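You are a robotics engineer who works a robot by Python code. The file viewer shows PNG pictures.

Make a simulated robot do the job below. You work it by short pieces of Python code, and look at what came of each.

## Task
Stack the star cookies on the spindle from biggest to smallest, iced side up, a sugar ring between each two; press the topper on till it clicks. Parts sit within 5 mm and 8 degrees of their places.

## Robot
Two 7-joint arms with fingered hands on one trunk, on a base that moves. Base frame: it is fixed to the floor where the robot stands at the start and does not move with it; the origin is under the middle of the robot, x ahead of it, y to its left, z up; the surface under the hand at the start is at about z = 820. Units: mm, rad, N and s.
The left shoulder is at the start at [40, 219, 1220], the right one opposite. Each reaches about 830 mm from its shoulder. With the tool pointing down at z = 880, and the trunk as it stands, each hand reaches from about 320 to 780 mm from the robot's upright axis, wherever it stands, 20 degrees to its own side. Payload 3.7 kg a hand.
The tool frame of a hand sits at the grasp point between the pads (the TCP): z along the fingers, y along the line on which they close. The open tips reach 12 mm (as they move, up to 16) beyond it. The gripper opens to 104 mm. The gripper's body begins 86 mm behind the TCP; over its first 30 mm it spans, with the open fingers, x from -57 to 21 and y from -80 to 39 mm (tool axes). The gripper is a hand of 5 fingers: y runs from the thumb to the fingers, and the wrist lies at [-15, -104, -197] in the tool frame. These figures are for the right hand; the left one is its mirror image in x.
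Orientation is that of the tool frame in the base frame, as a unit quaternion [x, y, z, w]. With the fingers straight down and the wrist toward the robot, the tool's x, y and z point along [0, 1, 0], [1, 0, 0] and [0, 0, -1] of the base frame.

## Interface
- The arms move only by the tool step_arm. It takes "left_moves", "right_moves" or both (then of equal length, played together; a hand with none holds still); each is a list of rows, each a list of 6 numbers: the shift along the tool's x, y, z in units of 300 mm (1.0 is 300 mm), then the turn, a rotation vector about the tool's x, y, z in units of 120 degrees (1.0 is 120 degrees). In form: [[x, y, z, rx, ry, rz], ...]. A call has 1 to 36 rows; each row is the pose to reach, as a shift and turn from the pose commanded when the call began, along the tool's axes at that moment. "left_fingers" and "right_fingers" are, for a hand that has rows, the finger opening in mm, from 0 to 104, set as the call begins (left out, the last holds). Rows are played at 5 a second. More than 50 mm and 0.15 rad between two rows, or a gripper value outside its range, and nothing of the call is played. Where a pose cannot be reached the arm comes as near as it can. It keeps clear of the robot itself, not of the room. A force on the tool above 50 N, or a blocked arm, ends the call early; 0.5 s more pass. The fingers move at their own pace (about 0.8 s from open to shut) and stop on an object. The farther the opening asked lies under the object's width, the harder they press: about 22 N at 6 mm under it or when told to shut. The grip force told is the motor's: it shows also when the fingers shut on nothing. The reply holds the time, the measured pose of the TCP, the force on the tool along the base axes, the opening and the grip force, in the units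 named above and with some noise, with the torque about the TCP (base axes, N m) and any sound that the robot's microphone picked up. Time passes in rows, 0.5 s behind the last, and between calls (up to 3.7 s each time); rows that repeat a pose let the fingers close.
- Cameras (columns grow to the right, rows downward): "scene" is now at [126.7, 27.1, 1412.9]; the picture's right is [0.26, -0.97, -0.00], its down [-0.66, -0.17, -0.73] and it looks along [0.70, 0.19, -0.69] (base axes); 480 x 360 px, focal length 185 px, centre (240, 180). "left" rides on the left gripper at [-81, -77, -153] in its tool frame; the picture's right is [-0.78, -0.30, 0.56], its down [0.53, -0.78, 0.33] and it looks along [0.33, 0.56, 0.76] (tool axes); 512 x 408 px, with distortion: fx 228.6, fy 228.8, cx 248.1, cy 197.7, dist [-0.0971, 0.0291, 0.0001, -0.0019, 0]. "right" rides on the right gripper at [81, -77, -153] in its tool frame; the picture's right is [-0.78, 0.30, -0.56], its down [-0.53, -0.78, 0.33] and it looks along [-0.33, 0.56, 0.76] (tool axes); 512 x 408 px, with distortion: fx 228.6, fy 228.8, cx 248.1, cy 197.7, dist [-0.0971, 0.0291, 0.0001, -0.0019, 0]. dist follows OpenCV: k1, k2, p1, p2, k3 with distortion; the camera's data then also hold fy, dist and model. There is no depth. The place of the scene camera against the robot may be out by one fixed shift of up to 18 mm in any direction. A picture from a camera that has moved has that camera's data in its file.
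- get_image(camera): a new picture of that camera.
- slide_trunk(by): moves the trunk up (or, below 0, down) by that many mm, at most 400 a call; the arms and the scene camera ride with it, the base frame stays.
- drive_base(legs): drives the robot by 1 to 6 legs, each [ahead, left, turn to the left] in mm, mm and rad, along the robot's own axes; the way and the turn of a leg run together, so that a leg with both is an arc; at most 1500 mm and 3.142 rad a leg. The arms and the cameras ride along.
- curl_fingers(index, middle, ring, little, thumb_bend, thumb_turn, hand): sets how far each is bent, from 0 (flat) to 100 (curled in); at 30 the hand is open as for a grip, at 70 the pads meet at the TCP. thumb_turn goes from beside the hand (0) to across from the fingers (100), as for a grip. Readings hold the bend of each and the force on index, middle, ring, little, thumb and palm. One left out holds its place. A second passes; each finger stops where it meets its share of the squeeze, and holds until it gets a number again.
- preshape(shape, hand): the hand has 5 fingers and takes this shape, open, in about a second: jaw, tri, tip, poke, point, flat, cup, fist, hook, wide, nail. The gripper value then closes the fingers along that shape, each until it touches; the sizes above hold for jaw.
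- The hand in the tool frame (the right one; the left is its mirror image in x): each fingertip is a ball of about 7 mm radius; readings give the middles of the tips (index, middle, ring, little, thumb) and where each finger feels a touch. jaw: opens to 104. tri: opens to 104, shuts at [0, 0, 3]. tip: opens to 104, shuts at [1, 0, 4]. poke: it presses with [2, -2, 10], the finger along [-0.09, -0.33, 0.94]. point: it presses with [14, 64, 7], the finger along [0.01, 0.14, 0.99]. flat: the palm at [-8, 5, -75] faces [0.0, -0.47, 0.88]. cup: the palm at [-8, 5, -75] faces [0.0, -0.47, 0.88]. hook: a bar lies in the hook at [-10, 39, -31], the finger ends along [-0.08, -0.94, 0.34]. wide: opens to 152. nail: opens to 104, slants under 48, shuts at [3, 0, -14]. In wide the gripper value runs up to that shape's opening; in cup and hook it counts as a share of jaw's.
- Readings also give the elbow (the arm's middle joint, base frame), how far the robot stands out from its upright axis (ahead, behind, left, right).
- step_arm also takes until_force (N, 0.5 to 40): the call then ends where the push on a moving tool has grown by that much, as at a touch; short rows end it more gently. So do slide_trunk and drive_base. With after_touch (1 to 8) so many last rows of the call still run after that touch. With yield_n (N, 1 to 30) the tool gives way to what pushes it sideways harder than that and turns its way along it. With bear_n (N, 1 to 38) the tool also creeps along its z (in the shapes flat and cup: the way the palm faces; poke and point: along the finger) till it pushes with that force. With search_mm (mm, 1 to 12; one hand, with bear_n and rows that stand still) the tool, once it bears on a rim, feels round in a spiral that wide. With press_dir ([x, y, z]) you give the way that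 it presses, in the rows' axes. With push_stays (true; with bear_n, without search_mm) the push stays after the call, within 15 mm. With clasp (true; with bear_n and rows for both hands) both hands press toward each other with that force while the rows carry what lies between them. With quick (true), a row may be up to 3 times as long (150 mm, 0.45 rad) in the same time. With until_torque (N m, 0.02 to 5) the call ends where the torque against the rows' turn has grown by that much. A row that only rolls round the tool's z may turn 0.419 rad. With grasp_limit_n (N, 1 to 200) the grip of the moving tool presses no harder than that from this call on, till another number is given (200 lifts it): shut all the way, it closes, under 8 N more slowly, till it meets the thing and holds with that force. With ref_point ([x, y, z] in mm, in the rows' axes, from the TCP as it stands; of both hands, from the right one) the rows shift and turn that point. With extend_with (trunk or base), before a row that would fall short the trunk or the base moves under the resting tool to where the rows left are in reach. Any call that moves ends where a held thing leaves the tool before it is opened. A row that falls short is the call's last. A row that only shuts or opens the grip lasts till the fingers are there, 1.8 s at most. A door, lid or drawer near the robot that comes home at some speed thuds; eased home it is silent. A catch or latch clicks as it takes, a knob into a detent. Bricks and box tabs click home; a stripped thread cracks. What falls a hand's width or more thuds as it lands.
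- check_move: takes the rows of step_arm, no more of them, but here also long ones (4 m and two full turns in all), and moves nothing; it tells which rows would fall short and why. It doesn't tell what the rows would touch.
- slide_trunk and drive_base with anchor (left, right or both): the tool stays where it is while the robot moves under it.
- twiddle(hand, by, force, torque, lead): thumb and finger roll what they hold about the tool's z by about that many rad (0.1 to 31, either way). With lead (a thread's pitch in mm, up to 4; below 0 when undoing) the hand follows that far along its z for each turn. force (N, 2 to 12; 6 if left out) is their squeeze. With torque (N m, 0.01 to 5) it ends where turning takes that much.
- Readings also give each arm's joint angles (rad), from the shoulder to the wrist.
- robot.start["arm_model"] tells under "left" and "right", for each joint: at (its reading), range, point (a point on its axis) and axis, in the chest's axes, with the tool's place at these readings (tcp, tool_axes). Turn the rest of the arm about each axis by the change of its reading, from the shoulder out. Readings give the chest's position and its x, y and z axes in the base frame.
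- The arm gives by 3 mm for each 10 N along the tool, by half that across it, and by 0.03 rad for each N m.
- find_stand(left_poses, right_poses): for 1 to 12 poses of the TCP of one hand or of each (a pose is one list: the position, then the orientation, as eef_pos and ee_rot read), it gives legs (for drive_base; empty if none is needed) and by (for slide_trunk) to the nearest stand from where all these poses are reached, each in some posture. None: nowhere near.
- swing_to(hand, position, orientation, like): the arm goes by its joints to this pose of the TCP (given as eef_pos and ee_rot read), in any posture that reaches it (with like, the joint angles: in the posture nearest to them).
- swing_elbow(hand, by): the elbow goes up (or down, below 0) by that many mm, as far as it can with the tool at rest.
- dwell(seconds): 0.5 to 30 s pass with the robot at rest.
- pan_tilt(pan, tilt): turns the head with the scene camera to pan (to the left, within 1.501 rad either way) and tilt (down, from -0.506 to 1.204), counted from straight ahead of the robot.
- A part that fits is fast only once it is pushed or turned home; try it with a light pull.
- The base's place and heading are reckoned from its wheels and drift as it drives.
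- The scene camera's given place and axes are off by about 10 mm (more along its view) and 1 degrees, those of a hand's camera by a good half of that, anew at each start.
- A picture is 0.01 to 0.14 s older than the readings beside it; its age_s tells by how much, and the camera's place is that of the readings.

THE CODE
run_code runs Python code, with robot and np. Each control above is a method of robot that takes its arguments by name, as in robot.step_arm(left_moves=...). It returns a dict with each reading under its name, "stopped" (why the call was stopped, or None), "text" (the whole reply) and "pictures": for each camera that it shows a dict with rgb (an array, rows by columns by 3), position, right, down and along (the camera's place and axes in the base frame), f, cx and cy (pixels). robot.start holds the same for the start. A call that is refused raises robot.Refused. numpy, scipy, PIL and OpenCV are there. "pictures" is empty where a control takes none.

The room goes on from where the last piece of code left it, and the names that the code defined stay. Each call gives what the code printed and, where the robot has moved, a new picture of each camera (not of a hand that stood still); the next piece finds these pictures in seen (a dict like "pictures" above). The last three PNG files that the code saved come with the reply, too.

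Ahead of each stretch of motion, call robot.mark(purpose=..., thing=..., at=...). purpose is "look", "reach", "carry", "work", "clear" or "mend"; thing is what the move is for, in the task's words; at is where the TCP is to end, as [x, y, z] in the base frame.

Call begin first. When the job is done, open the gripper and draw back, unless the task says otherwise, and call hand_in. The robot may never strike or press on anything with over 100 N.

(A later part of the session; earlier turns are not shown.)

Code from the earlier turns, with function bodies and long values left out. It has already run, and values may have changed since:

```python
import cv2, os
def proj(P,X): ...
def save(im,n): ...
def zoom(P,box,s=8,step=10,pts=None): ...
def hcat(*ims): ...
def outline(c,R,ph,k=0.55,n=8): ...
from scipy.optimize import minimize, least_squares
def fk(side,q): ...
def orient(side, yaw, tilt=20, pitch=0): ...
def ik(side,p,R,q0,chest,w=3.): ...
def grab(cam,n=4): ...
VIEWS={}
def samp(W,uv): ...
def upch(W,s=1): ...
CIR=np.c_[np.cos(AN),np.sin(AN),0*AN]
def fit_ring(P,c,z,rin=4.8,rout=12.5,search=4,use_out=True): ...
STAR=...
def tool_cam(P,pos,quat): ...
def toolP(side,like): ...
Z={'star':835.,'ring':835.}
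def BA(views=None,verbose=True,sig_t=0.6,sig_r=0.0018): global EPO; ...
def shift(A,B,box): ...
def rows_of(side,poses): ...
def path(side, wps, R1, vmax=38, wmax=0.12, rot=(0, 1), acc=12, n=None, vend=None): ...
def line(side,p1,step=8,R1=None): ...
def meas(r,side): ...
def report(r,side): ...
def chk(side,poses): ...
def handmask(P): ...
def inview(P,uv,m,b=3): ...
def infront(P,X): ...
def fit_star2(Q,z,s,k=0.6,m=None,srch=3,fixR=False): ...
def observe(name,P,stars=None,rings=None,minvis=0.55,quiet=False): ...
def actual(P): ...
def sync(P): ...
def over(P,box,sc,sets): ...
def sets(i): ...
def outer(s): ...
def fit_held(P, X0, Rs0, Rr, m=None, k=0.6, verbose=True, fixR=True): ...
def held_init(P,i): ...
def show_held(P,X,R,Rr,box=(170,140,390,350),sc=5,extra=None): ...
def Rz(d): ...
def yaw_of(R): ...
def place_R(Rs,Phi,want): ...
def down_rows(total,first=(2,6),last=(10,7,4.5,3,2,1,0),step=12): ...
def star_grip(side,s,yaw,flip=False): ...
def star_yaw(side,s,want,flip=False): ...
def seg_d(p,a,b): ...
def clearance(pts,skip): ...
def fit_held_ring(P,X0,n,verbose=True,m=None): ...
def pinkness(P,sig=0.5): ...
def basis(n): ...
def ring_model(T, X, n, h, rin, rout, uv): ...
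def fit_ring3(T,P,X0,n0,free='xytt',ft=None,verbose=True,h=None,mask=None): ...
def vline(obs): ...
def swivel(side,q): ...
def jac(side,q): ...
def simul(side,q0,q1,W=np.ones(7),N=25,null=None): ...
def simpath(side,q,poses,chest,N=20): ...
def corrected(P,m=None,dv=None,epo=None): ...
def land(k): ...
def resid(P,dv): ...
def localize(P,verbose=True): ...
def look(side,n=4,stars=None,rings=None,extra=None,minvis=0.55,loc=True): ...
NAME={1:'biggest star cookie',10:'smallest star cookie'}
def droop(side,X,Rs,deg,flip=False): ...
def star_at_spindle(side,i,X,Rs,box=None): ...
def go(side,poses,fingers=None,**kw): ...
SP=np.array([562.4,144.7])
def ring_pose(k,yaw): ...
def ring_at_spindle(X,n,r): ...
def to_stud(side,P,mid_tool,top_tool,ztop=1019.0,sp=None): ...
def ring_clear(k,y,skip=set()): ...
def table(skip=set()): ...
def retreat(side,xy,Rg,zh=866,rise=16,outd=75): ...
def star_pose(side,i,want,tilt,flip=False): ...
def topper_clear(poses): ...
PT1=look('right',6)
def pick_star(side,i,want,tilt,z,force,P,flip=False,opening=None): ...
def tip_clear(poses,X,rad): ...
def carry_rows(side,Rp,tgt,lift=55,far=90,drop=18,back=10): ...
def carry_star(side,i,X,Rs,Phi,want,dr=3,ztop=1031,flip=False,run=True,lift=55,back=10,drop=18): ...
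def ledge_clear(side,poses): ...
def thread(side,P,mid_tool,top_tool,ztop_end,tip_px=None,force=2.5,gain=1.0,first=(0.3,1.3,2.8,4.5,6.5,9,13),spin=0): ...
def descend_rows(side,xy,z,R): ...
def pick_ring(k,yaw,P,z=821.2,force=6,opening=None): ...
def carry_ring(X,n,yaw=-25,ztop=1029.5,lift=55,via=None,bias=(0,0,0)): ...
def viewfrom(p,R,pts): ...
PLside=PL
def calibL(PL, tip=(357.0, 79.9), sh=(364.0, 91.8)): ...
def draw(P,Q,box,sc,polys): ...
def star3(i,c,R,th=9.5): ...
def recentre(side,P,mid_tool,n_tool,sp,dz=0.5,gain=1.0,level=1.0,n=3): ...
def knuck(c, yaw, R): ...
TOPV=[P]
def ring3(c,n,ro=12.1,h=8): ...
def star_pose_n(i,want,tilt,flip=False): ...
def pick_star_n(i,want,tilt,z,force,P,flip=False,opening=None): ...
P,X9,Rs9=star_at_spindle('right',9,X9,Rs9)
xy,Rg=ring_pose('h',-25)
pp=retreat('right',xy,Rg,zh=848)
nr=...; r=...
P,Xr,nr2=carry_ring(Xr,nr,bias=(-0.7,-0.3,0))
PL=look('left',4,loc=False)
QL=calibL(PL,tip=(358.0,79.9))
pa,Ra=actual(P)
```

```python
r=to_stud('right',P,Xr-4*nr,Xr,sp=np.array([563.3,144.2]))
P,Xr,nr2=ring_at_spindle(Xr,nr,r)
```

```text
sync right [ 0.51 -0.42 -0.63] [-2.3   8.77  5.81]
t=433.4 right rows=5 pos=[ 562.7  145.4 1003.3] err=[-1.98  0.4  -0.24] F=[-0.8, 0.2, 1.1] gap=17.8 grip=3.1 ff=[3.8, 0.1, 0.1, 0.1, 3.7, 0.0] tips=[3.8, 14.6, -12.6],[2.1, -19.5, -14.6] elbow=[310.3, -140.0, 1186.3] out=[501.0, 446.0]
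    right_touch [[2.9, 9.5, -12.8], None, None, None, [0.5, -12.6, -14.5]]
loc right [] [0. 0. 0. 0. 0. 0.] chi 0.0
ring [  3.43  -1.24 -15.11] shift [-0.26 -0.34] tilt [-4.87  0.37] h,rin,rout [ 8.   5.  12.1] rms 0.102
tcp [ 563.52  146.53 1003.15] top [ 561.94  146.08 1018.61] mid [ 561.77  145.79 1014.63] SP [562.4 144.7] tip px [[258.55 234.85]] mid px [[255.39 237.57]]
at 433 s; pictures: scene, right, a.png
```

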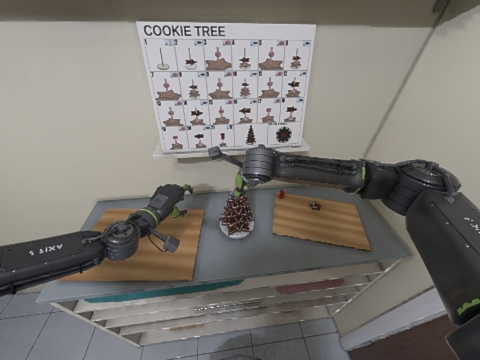

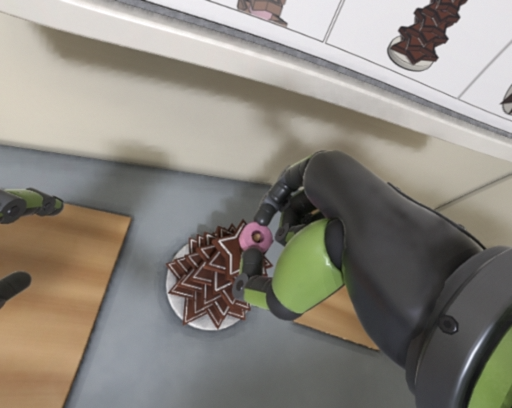

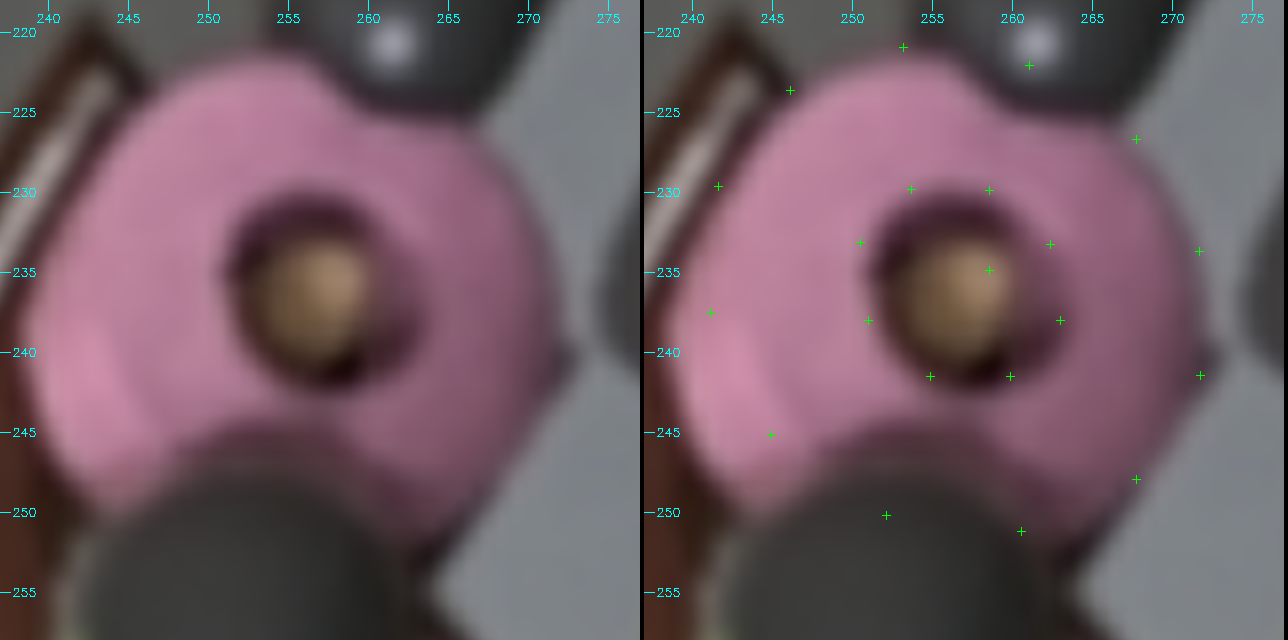

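```python
r,P=thread('right',P,Xr-4*nr,Xr,991,tip_px=(258.1,235.4),force=2.5,gain=0.7)
PL=look('left',4,loc=False); save(zoom(PL,(330,60,450,180),6,10),'b.png')
```

```text
sync right [-1.17  1.53 -0.39] [-0.23  9.6   2.61]
spindle [561.97 145.12] correction [ 0.03 -0.67] top z 1018.6140301004278
t=436.2 right rows=14 pos=[563.2 144.7 981.5] err=[-0.34 -1.16  5.96] F=[0.8, -0.5, 1.4] gap=18.0 grip=3.7 ff=[4.3, 0.0, 0.0, 0.0, 4.5, 0.1] tips=[3.8, 14.6, -12.6],[2.1, -19.5, -14.6] elbow=[309.6, -141.8, 1178.2] out=[501.0, 446.0]
    right_touch [[1.9, 10.7, -12.0], None, None, None, [1.3, -12.8, -14.1]]
   STOP stopped in row 12 (right hand): the force on the tool changed by as much as was asked; the
loc right [] [0. 0. 0. 0. 0. 0.] chi 0.0
sync right [ 1.13 -0.19  0.14] [-2.    8.29  4.05]
top now [562.73 144.09 997.1 ]
at 436 s; pictures: scene, right, b.png
```

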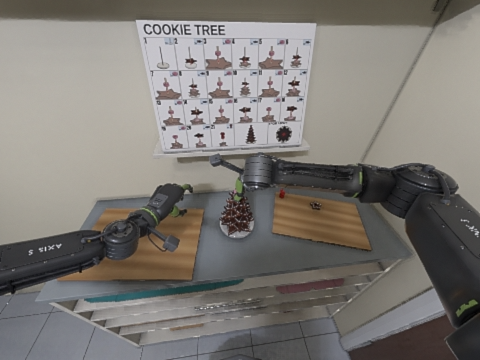

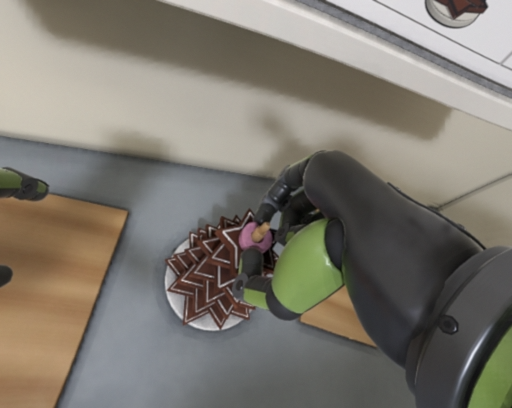

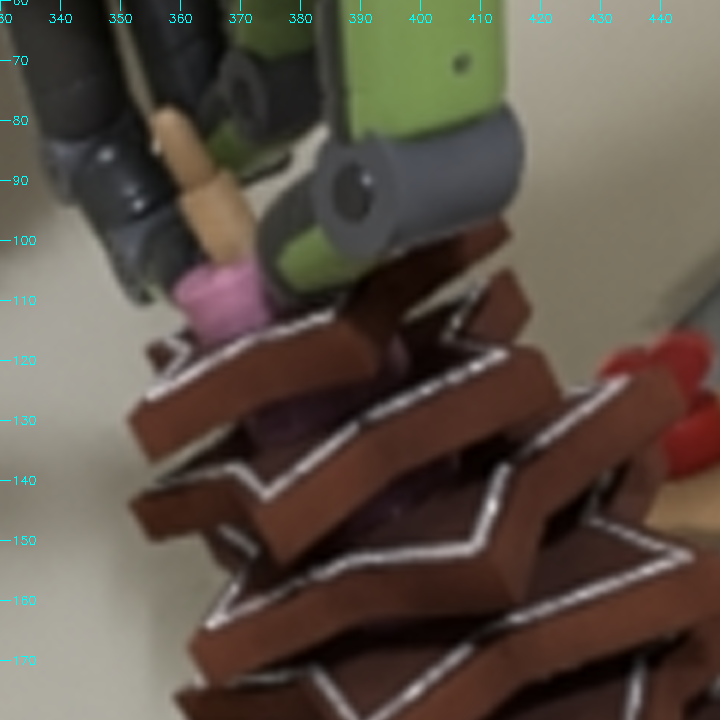

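```python
TOP=995
xy,Rg,g=star_pose_n(10,-42,17); print(xy,yaw_of(Rg),g)
pp=retreat('right',xy,Rg,zh=848)
print('ledge',ledge_clear('right',pp),'topper',topper_clear(pp),len(pp))
assert ledge_clear('right',pp)>8
robot.mark(purpose='clear',thing='sugar ring',at=[*xy,848])
r=go('right',pp,fingers=37)
P=look('right',6); TOPV.append(P)
PL=look('left',4,loc=False); save(zoom(PL,(330,60,450,180),6,10),'b.png')
s=STAR[10]; o=outline(s[:2],s[2],s[3],0.6,3)
save(over(P,(180,170,340,330),5,[(np.c_[o,np.full(len(o),Z['star'])],(0,255,0))]),'a.png')
```

```text
[ 572.82 -199.33] -41.74386303810053 27.971883226212107
ledge 27.9 topper 96.7223921643371 20
t=442.1 right rows=20 pos=[ 570.5 -198.7  847. ] err=[-2.32  0.63 -1.  ] F=[-0.1, -0.3, 0.0] gap=37.3 grip=0.0 ff=[0.0, 0.0, 0.0, 0.0, 0.0, 0.1] tips=[2.4, 26.5, -14.0],[2.0, -27.5, -14.4] elbow=[186.5, -253.8, 1157.0] out=[500.0, 557.0]
loc right [('star', 10)] [-0.4   0.06 -0.91  0.05 -0.   -0.09] chi 0.68
at 442 s; pictures: scene, right, b.png, a.png
```

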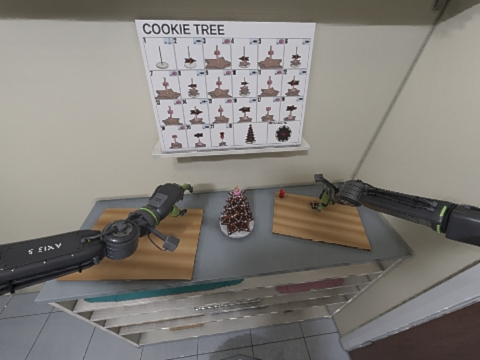

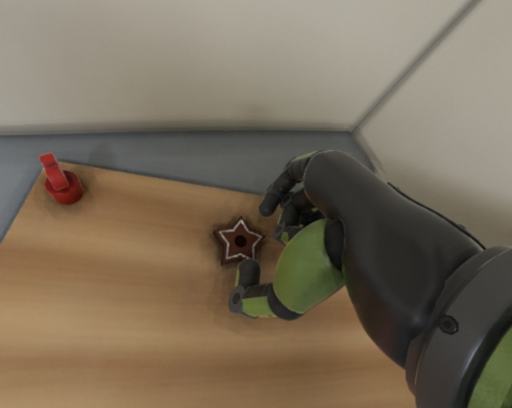

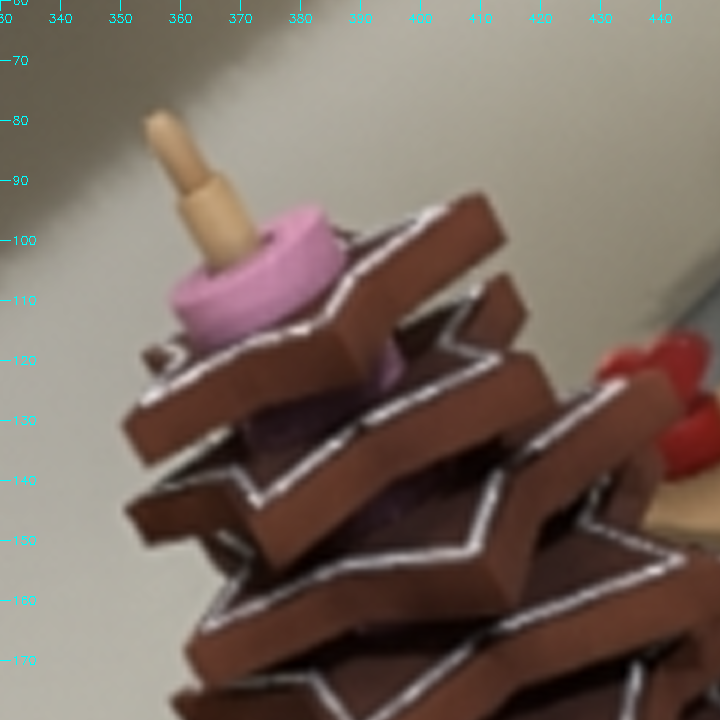

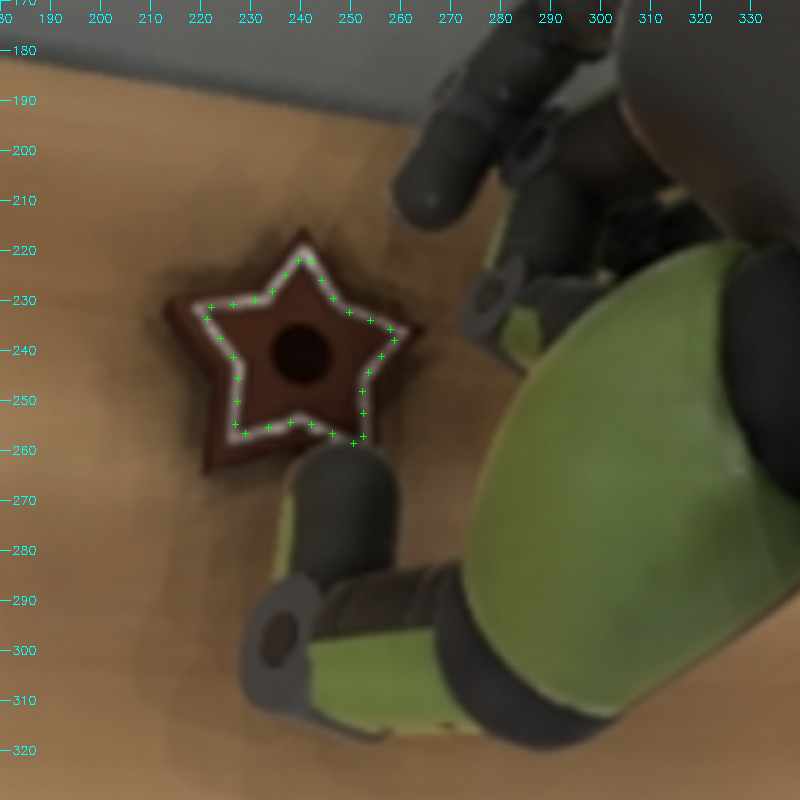

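```python
X10,Rs10,r=pick_star_n(10,-42,17,820.8,6,P)
TOPV.append(look('right',6))
```

```text
sync right [-1.34  0.63 -0.73] [-1.83  9.65  2.76]
t=444.0 right rows=7 pos=[ 573.  -198.6  821.2] err=[0.18 0.73 0.4 ] F=[1.2, -0.9, 1.2] gap=37.6 grip=0.0 ff=[1.6, 0.0, 0.1, 0.0, 0.5, 0.0] tips=[2.4, 26.5, -14.0],[2.0, -27.5, -14.4] elbow=[191.6, -244.4, 1145.8] out=[500.0, 550.0]
    right_touch [[-2.8, 20.6, -6.3], None, None, None, [-3.0, -28.8, -6.9]]
t=445.3 right rows=4 pos=[ 571.3 -200.2  822.2] err=[-1.52 -0.87  1.4 ] F=[-0.8, 0.8, 2.1] gap=24.4 grip=3.9 ff=[4.7, 0.1, 0.0, 0.1, 5.9, 0.0] tips=[2.7, 18.2, -13.6],[2.5, -20.8, -14.9] elbow=[191.6, -244.4, 1145.8] out=[500.0, 550.0]
    right_touch [[3.7, 13.9, -10.0], None, None, None, [3.0, -17.7, -11.7]]
loc right [] [0. 0. 0. 0. 0. 0.] chi 0.0
held [ 12.67  -2.03 -16.34] shift [2.89 0.3  3.77] rot deg [ 0.38 -0.45 -1.29] -31.4 0.74
tcp [ 573.9  -199.99  821.51]
loc right [] [0. 0. 0. 0. 0. 0.] chi 0.0
at 445 s; pictures: scene, right, a.png
```

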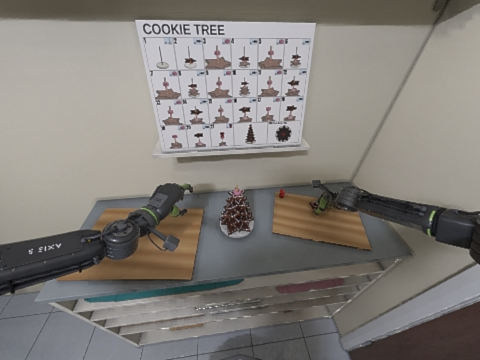

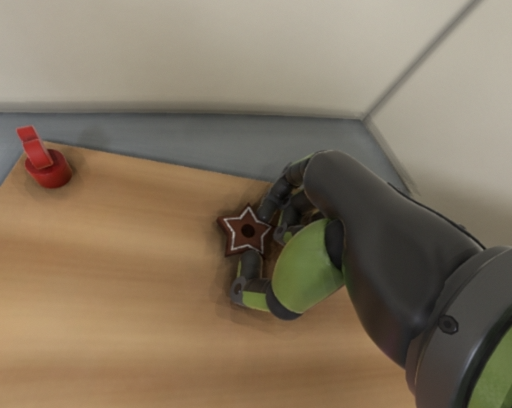

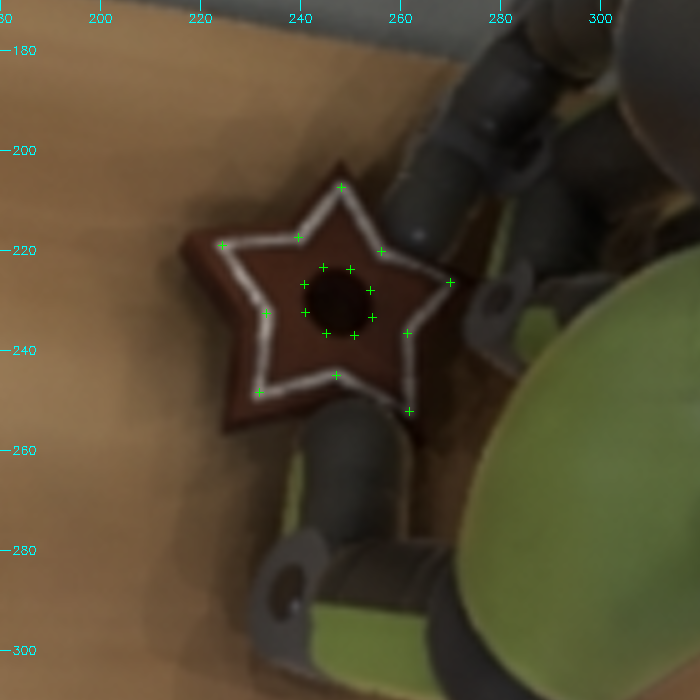

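```python
P=TOPV[-1]; pa,Ra=actual(P); c=corrected(toolP('right',P))['position']
z0=(pa+Ra@c)[2]; z1=(pa+Ra@X10)[2]; k=(z0-837.3)/(z0-z1); print(z1,k)
X10=c+(X10-c)*k; STAR[10][2]*=k; print(X10,STAR[10])
P,X10,Rs10=carry_star('right',10,X10,Rs10,34.5,-55,dr=0,ztop=1031,back=20,drop=16)
if P is not None:
    PL=look('left',4,loc=False); QL=calibL(PL,tip=(357.8,79.9)); pa,Ra=actual(P)
    polys=[(X,(0,255,0)) for X in star3(10,pa+Ra@X10,Ra@Rs10,9)]+[(np.array([[*SP,z] for z in (995,1007,1019.3)]),(0,0,255))]
    save(draw(PL,QL,(315,40,400,115),11,polys),'b.png'); TOPV.append(P)
```

```text
840.7806362049517 1.0236225251557498
[ 11.09  -0.3  -13.18] [np.float64(575.6358880602464), np.float64(-195.37493639410116), np.float64(19.04948697803113), np.float64(48.256136961899465)]
yaw -54.00908878917086 ledge 34.0 over tip 14.0
t=450.6 right rows=21 pos=[ 557.2  138.6 1016. ] err=[ 0.22 -1.64  0.73] F=[-0.2, -0.2, -0.6] gap=23.1 grip=6.3 ff=[7.0, 0.1, 0.0, 0.1, 6.8, 0.0] tips=[2.9, 18.6, -12.3],[2.4, -20.1, -15.1] elbow=[334.2, -92.1, 1189.9] out=[502.0, 395.0]
    right_touch [[1.9, 14.8, -11.0], None, None, None, [1.7, -14.7, -11.3]]
loc right [] [0. 0. 0. 0. 0. 0.] chi 0.0
held [ 10.09   1.45 -10.69] shift [-0.22 -1.78 -2.65] rot deg [-1.62 -5.02 -0.21] -28.0 0.84
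tcp [ 557.5   138.44 1015.49] hole [ 563.83  141.34 1028.57] mid [ 564.15  141.45 1024.58] normal [-4.55 -1.53 57.1 ] phase 34.43564858250986 SP [562.4 144.7]
tip px [[241.33 237.36]]
at 451 s; pictures: scene, right, a.png, b.png
```

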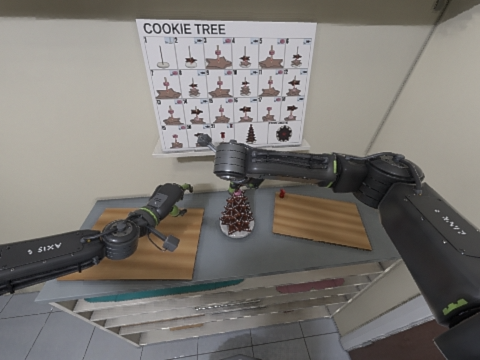

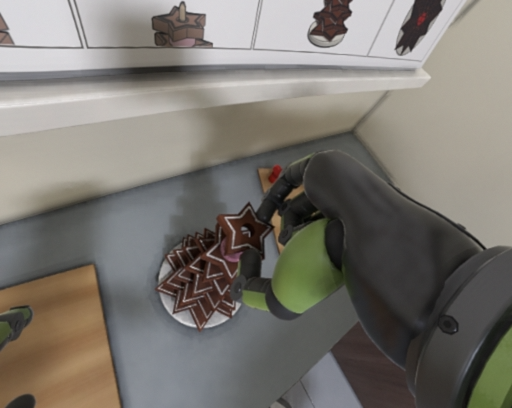

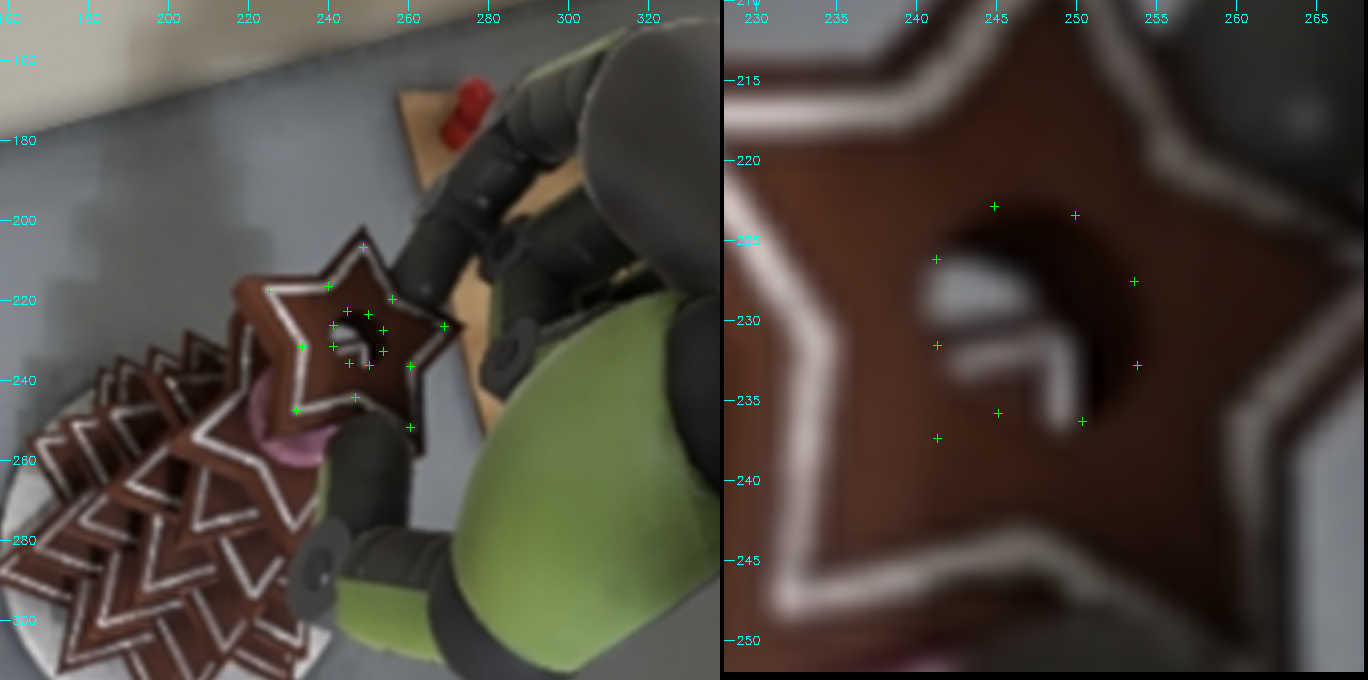

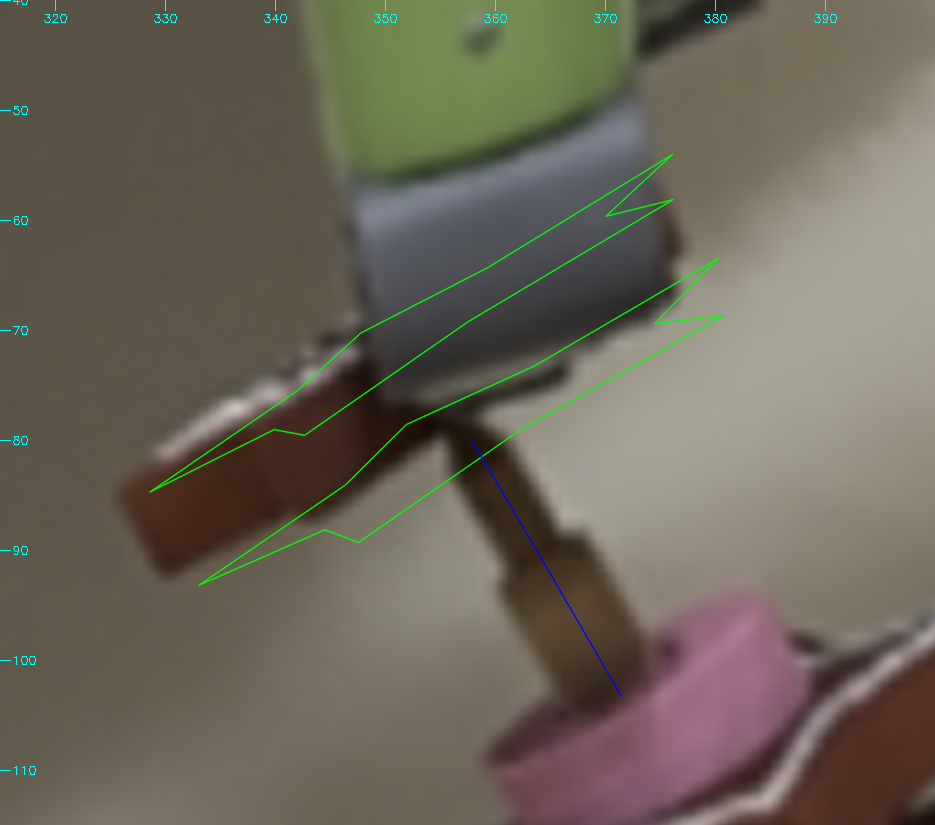

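```python
X10=np.array([11.09,-0.3,-13.18]); pa,Ra=actual(P); n10=Ra.T@np.array([-0.02,-0.01,1]); print(pa+Ra@X10)
r=to_stud('right',P,X10-4.5*n10,X10,ztop=1019.5,sp=np.array([561.7,144.8]))
P=look('right',6); pa,Ra=actual(P); print('hole',pa+Ra@X10)
T=corrected(toolP('right',P)); t=proj(corrected(P),[[*SP,1019]]); print(t)
save(hcat(zoom(P,(228,210,268,252),16,5),zoom(P,(228,210,268,252),16,5,np.vstack([t,proj(T,X10+5.5*CIR[::6]@Rs10.T)]))),'a.png')
PL=look('left',4,loc=False); QL=calibL(PL,tip=(357.8,79.9))
polys=[(X,(0,255,0)) for X in star3(10,pa+Ra@X10,Ra@Rs10,9)]+[(np.array([[*SP,z] for z in (995,1007,1019.3)]),(0,0,255))]
save(draw(PL,QL,(315,40,400,115),11,polys),'b.png')
```

```text
[ 563.03  142.92 1031.17]
sync right [ 0.52 -1.8   0.21] [-0.08  7.58  1.82]
t=452.0 right rows=5 pos=[ 555.2  141.2 1003.9] err=[-0.88  0.92  0.09] F=[-0.4, -0.4, 0.5] gap=23.1 grip=6.0 ff=[7.0, 0.0, 0.1, 0.0, 6.9, 0.0] tips=[2.9, 18.6, -12.3],[2.4, -20.1, -15.1] elbow=[333.9, -89.4, 1186.8] out=[502.0, 392.0]
    right_touch [[1.8, 14.3, -10.8], None, None, None, [2.2, -14.4, -11.5]]
loc right [] [0. 0. 0. 0. 0. 0.] chi 0.0
hole [ 562.06  147.44 1019.59]
[[249.99 228.38]]
at 452 s; pictures: scene, right, a.png, b.png
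```

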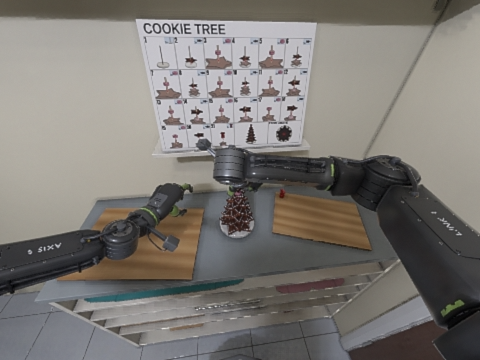

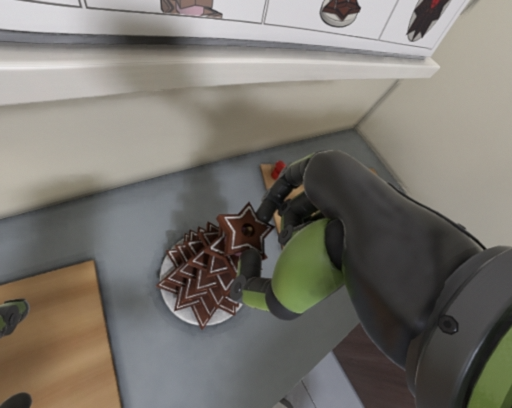

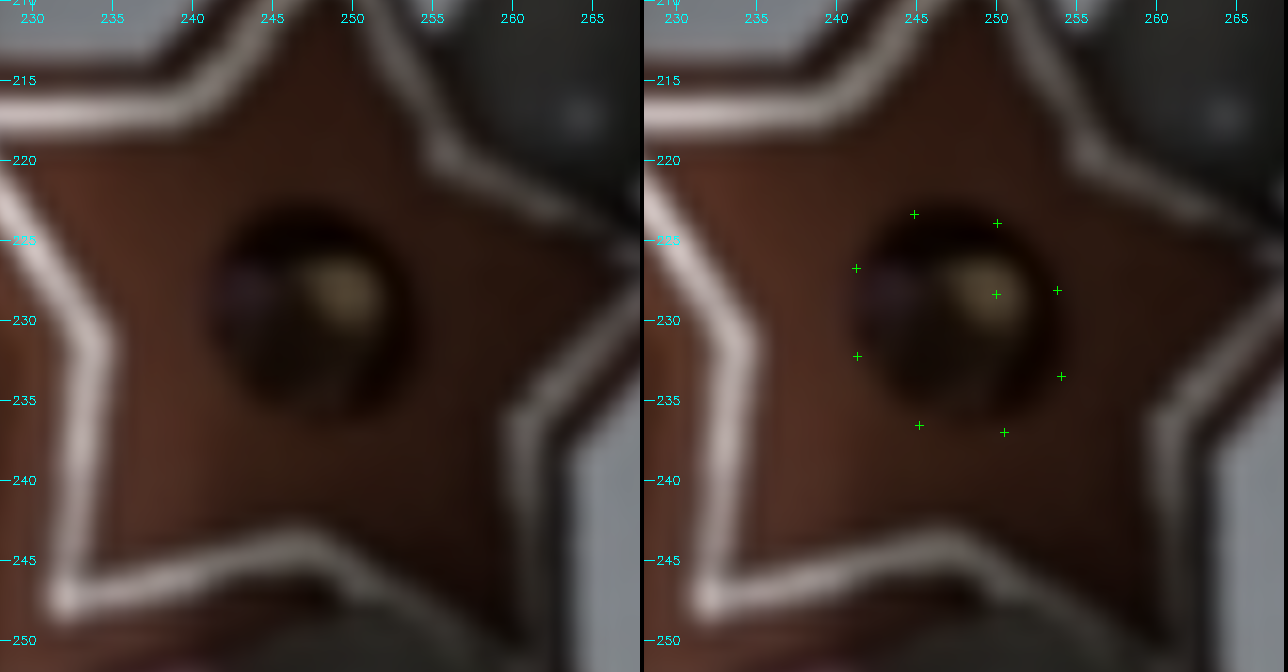

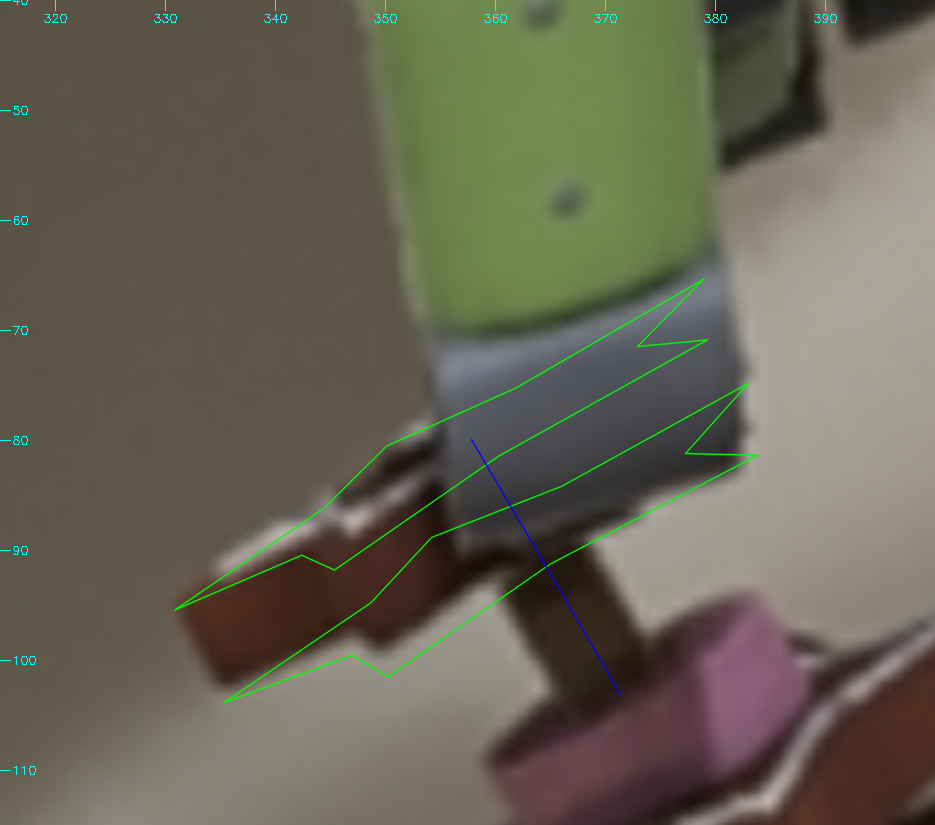

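```python
r,P=thread('right',P,X10-4.5*n10,X10,1000.5,tip_px=(249.7,228.6),force=2.5,gain=0.7,first=(0.3,1.2,2.5,4,5.5,7.2))
PL=look('left',4,loc=False); save(zoom(PL,(320,50,420,150),8,10),'b.png')
```

```text
sync right [0.47 2.71 0.07] [1.35 6.33 2.17]
spindle [562.38 144.97] correction [ 0.16 -1.77] top z 1019.5874218739992
t=454.7 right rows=13 pos=[554.7 139.8 990.4] err=[-2.   -1.42  5.6 ] F=[0.0, 0.0, 1.9] gap=23.6 grip=5.9 ff=[7.3, 0.0, 0.0, 0.0, 7.4, 0.0] tips=[2.9, 18.6, -12.3],[2.4, -20.1, -15.1] elbow=[331.4, -92.2, 1176.9] out=[502.0, 394.0]
    right_touch [[1.3, 13.7, -10.4], None, None, None, [2.2, -13.6, -11.3]]
   STOP stopped in row 11 (right hand): the force on the tool changed by as much as was asked; the
loc right [] [0. 0. 0. 0. 0. 0.] chi 0.0
sync right [ 0.76 -0.46 -0.3 ] [1.39 5.29 5.  ]
top now [ 560.94  143.82 1005.81]
at 455 s; pictures: scene, right, b.png
```

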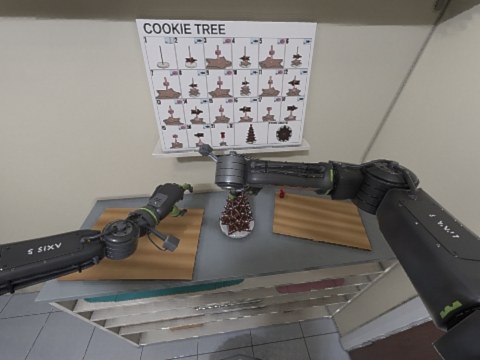

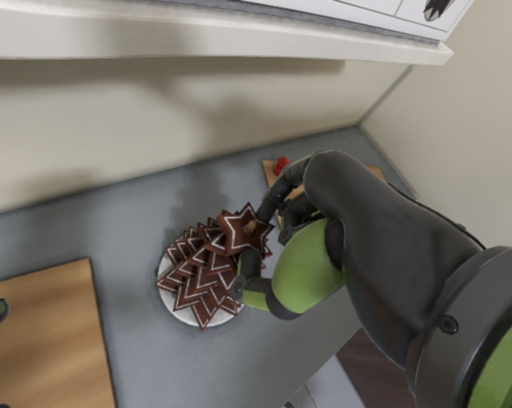

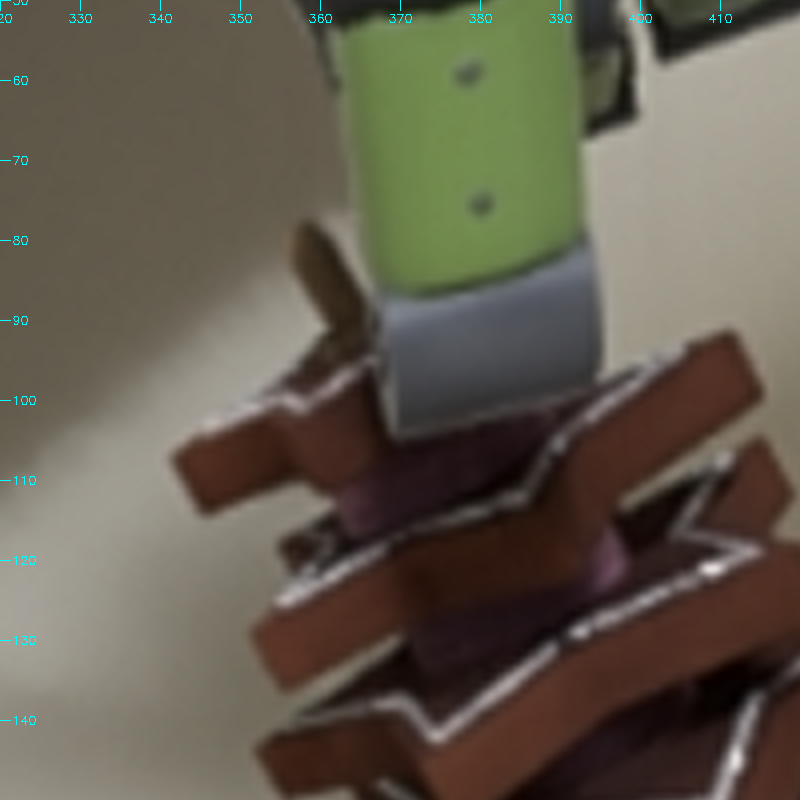

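```python
def tz(P,sc=9,half=None):
    Q=corrected(P); c=proj(Q,[[655,-77,846]])[0]; d=np.linalg.norm(Q['position']-[655,-77,846]); h=int(half or max(16,228*32/d*1.25))
    b=(int(c[0]-h),int(c[1]-h),int(c[0]+h),int(c[1]+h))
    return zoom(P,b,440/(2*h),10),Q['position']
print(list(VIEWS.keys()))
ims=[]
for i,P_ in enumerate(TOPV):
    im,pos=tz(P_); print(i,pos.round()); ims.append(cv2.resize(im,(440,440)))
save(np.vstack([np.hstack(ims[:4]),np.hstack([ims[4],ims[5],ims[6],ims[6]*0])]),'a.png')
ims=[]
for k in ['R0','R1','R3','R4','R9','L0','L9','L10']:
    P_=VIEWS[k] if k in VIEWS else globals().get(k)
    if P_ is None: continue
    im,pos=tz(P_); print(k,pos.round()); ims.append(cv2.resize(im,(440,440)))
while len(ims)<8: ims.append(ims[0]*0)
save(np.vstack([np.hstack(ims[:4]),np.hstack(ims[4:])]),'b.png')
im,pos=tz(PT1); print(pos); save(im,'c.png')
```

```text
['S0', 'L0', 'R0', 'S1', 'L1', 'R1', 'L3', 'L4', 'L5', 'L9', 'L10', 'R3', 'R4', 'R6', 'R7', 'L13', 'R9']
0 [ 480. -149. 1030.]
1 [ 477. -151.  988.]
2 [ 360. -204. 1016.]
3 [ 425. -208. 1017.]
4 [ 537. -123. 1014.]
5 [ 539. -125.  988.]
6 [ 542.  221. 1181.]
R0 [ 404. -241. 1175.]
R1 [ 404.  -54. 1175.]
R3 [ 398.  -77. 1035.]
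R4 [ 397.  -76. 1011.]
R9 [ 395. -115. 1037.]
L0 [ 397.   81. 1229.]
L9 [ 481.  236. 1198.]
L10 [ 489.  143. 1197.]
[ 573.32  -76.91 1016.49]
at 455 s; pictures: a.png, b.png, c.png
```

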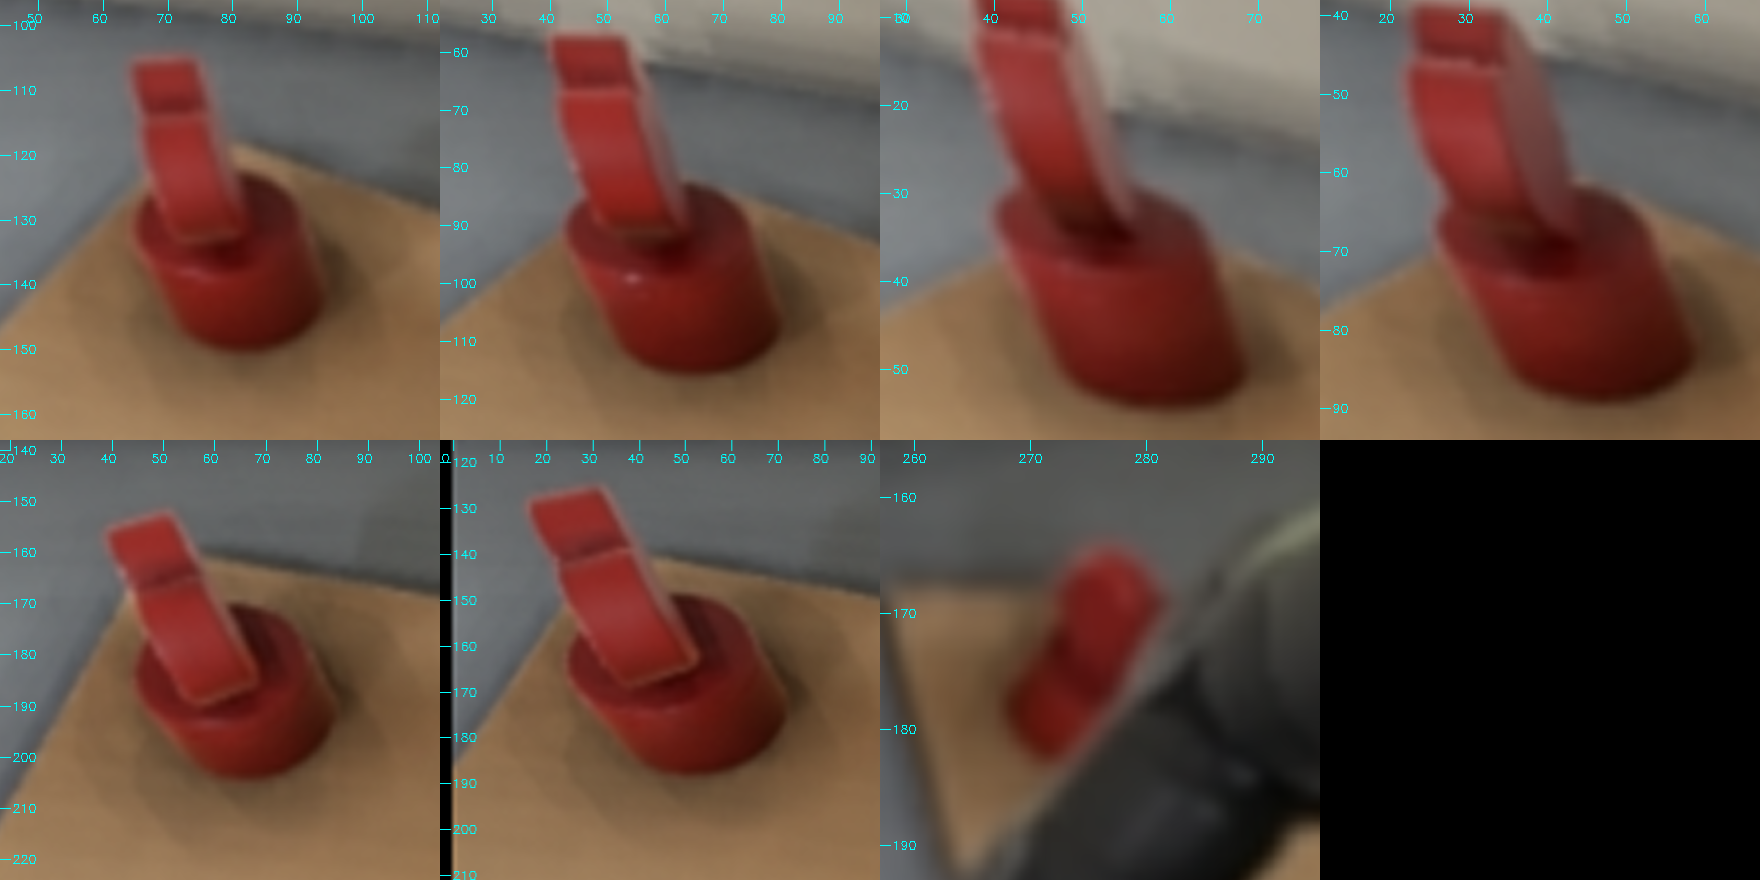

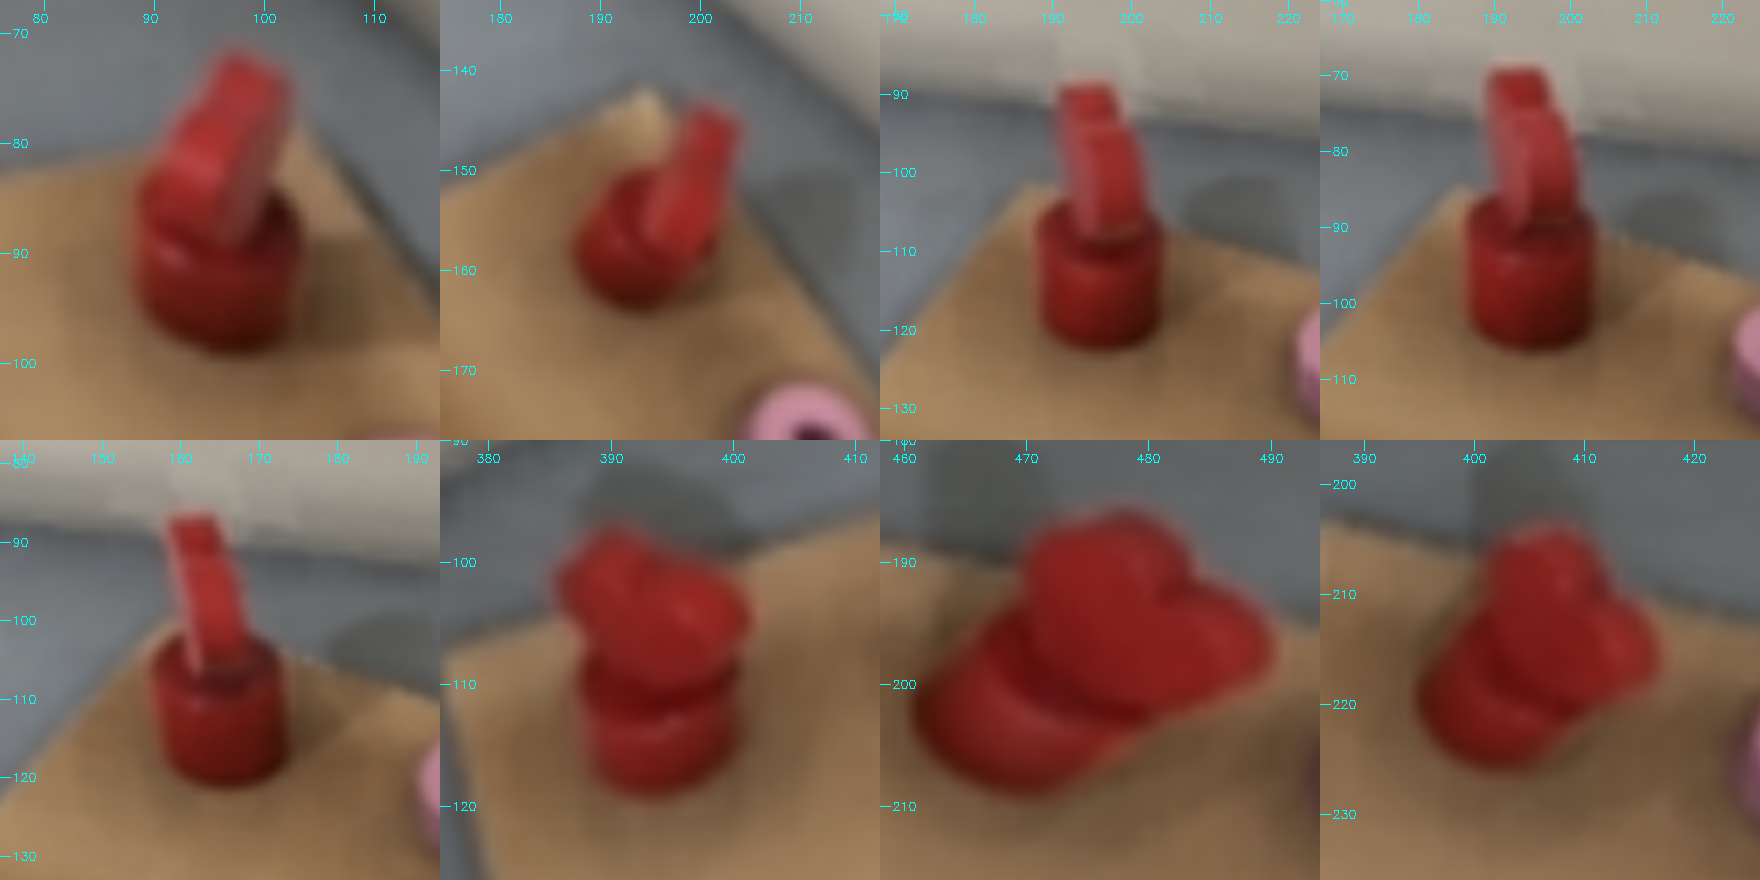

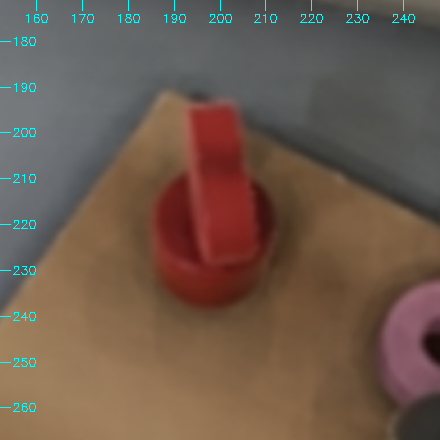

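```python
def redness(P):
    I=P['rgb'].astype(float); return (I[...,0]-I[...,1])/(I[...,0]+I[...,1]+8)
ANG=np.linspace(0,2*np.pi,28,endpoint=False)
def topper_parts(m):
    rc,hc,t,a,b,zc,z0=m   # local: x along the heart's plane, y across, z up from the socket's mouth
    cyl=np.vstack([np.c_[rc*np.cos(ANG),rc*np.sin(ANG),np.full(28,z)] for z in (0,hc)])
    out=[cyl]
    for s in (-1,1):
        L=np.vstack([np.c_[s*b+a*np.cos(ANG),zc+a*np.sin(ANG)],[[0,z0]]])
        out.append(np.vstack([np.c_[L[:,0],np.full(len(L),y),L[:,1]] for y in (-t/2,t/2)]))
    return out
def sil_sd(Q,parts,uv):
    # signed distance (px) to the union of the parts' outlines
    from scipy.spatial import ConvexHull
    sd=np.full(len(uv),1e9)
    for X in parts:
        E=ConvexHull(proj(Q,X)).equations; sd=np.minimum(sd,(uv@E[:,:2].T+E[:,2]).max(1))
    return sd
def red_edge(P,c,h,thr=0.40):
    W=redness(P); x0,y0=max(int(c[0]-h),0),max(int(c[1]-h),0); crop=W[y0:int(c[1]+h),x0:int(c[0]+h)]
    I=P['rgb'][y0:int(c[1]+h),x0:int(c[0]+h)].astype(float)
    up=cv2.resize(crop,None,fx=4,fy=4,interpolation=cv2.INTER_CUBIC)
    cs,_=cv2.findContours((up>thr).astype(np.uint8),cv2.RETR_EXTERNAL,cv2.CHAIN_APPROX_NONE); C=max(cs,key=cv2.contourArea)[:,0,:].astype(float)
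    uv=(C+0.5)/4-0.5+[x0,y0]; uv=uv[(uv[:,1]>1)&(uv[:,0]>1)]
    return uv[::4]
TV=[TOPV[0],TOPV[1],TOPV[3],TOPV[4],TOPV[5],PT1]+[VIEWS[k] for k in ('R3','R4','R9','L0','L9','L10','R0','R1')]+[PLside]
TV[-1]['epoch']=2; TV=TV[:-1]
QS=[corrected(P_) for P_ in TV]; ED=[]
for P_,Q in zip(TV,QS):
    c=proj(Q,[[655,-77,846]])[0]; d=np.linalg.norm(Q['position']-[655,-77,846]); ED.append(red_edge(P_,c,max(18,228*32/d*1.3),0.36))
def resT(p):
    parts=[np.array([p[0],p[1],828.3])+X@Rz(p[2]).T for X in topper_parts(p[3:10])]; out=[]
    for i,(Q,uv) in enumerate(zip(QS,ED)):
        out.append(sil_sd(Q,parts,uv-p[10+2*i:12+2*i]))
    return np.r_[np.concatenate(out),p[10:]*1.0]
p0=np.r_[655,-77,13,10,15,8,7.5,6.5,31,15,np.zeros(2*len(TV))]
rT=least_squares(resT,p0,loss='soft_l1',f_scale=0.5,diff_step=None,x_scale=1.0); pT=rT.x
print('xy,yaw',pT[:3],'rc,hc,t,a,b,zc,z0',pT[3:10],'rms',np.sqrt(np.mean(rT.fun**2))); print(pT[10:].reshape(-1,2))
def showT(P_,Q,parts,sh=(0,0),size=440,c=None,h=None):
    from scipy.spatial import ConvexHull
    allp=proj(Q,np.vstack(parts))+sh; c=(allp.min(0)+allp.max(0))/2 if c is None else c; h=int(np.ptp(allp,axis=0).max()*0.7+3) if h is None else h
    b=(int(c[0]-h),int(c[1]-h),int(c[0])+h,int(c[1])+h); sc=size/(2*h); im=zoom(P_,b,sc,10)
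    for X in parts:
        uv=proj(Q,X)+sh; V=uv[ConvexHull(uv).vertices]; cv2.polylines(im,[np.round((V-b[:2])*sc*16).astype(np.int32)],True,(0,255,0),1,cv2.LINE_AA,4)
    return cv2.resize(im,(size,size))
parts=[np.array([pT[0],pT[1],828.3])+X@Rz(pT[2]).T for X in topper_parts(pT[3:10])]
ims=[showT(TV[i],QS[i],parts,pT[10+2*i:12+2*i]) for i in (1,3,4,5,6,9,10,11)]
save(np.vstack([np.hstack(ims[:4]),np.hstack(ims[4:])]),'a.png')
```

```text
xy,yaw [656.3  -75.77  13.83] rc,hc,t,a,b,zc,z0 [ 9.85 15.02  5.64  5.87  6.27 31.81 29.07] rms 0.8915295741339793
[[-0.25  0.25]
 [-0.06  0.64]
 [ 0.21  0.91]
 [ 0.74  0.5 ]
 [ 1.18 -1.96]
 [-0.22 -0.22]
 [ 0.27  0.24]
 [-0.26  0.22]
 [-0.03  0.44]
 [-0.16  0.  ]
 [-0.8   0.39]
 [-0.33 -0.09]
 [-0.44  0.05]
 [ 0.09 -0.22]]
at 455 s; pictures: a.png
```

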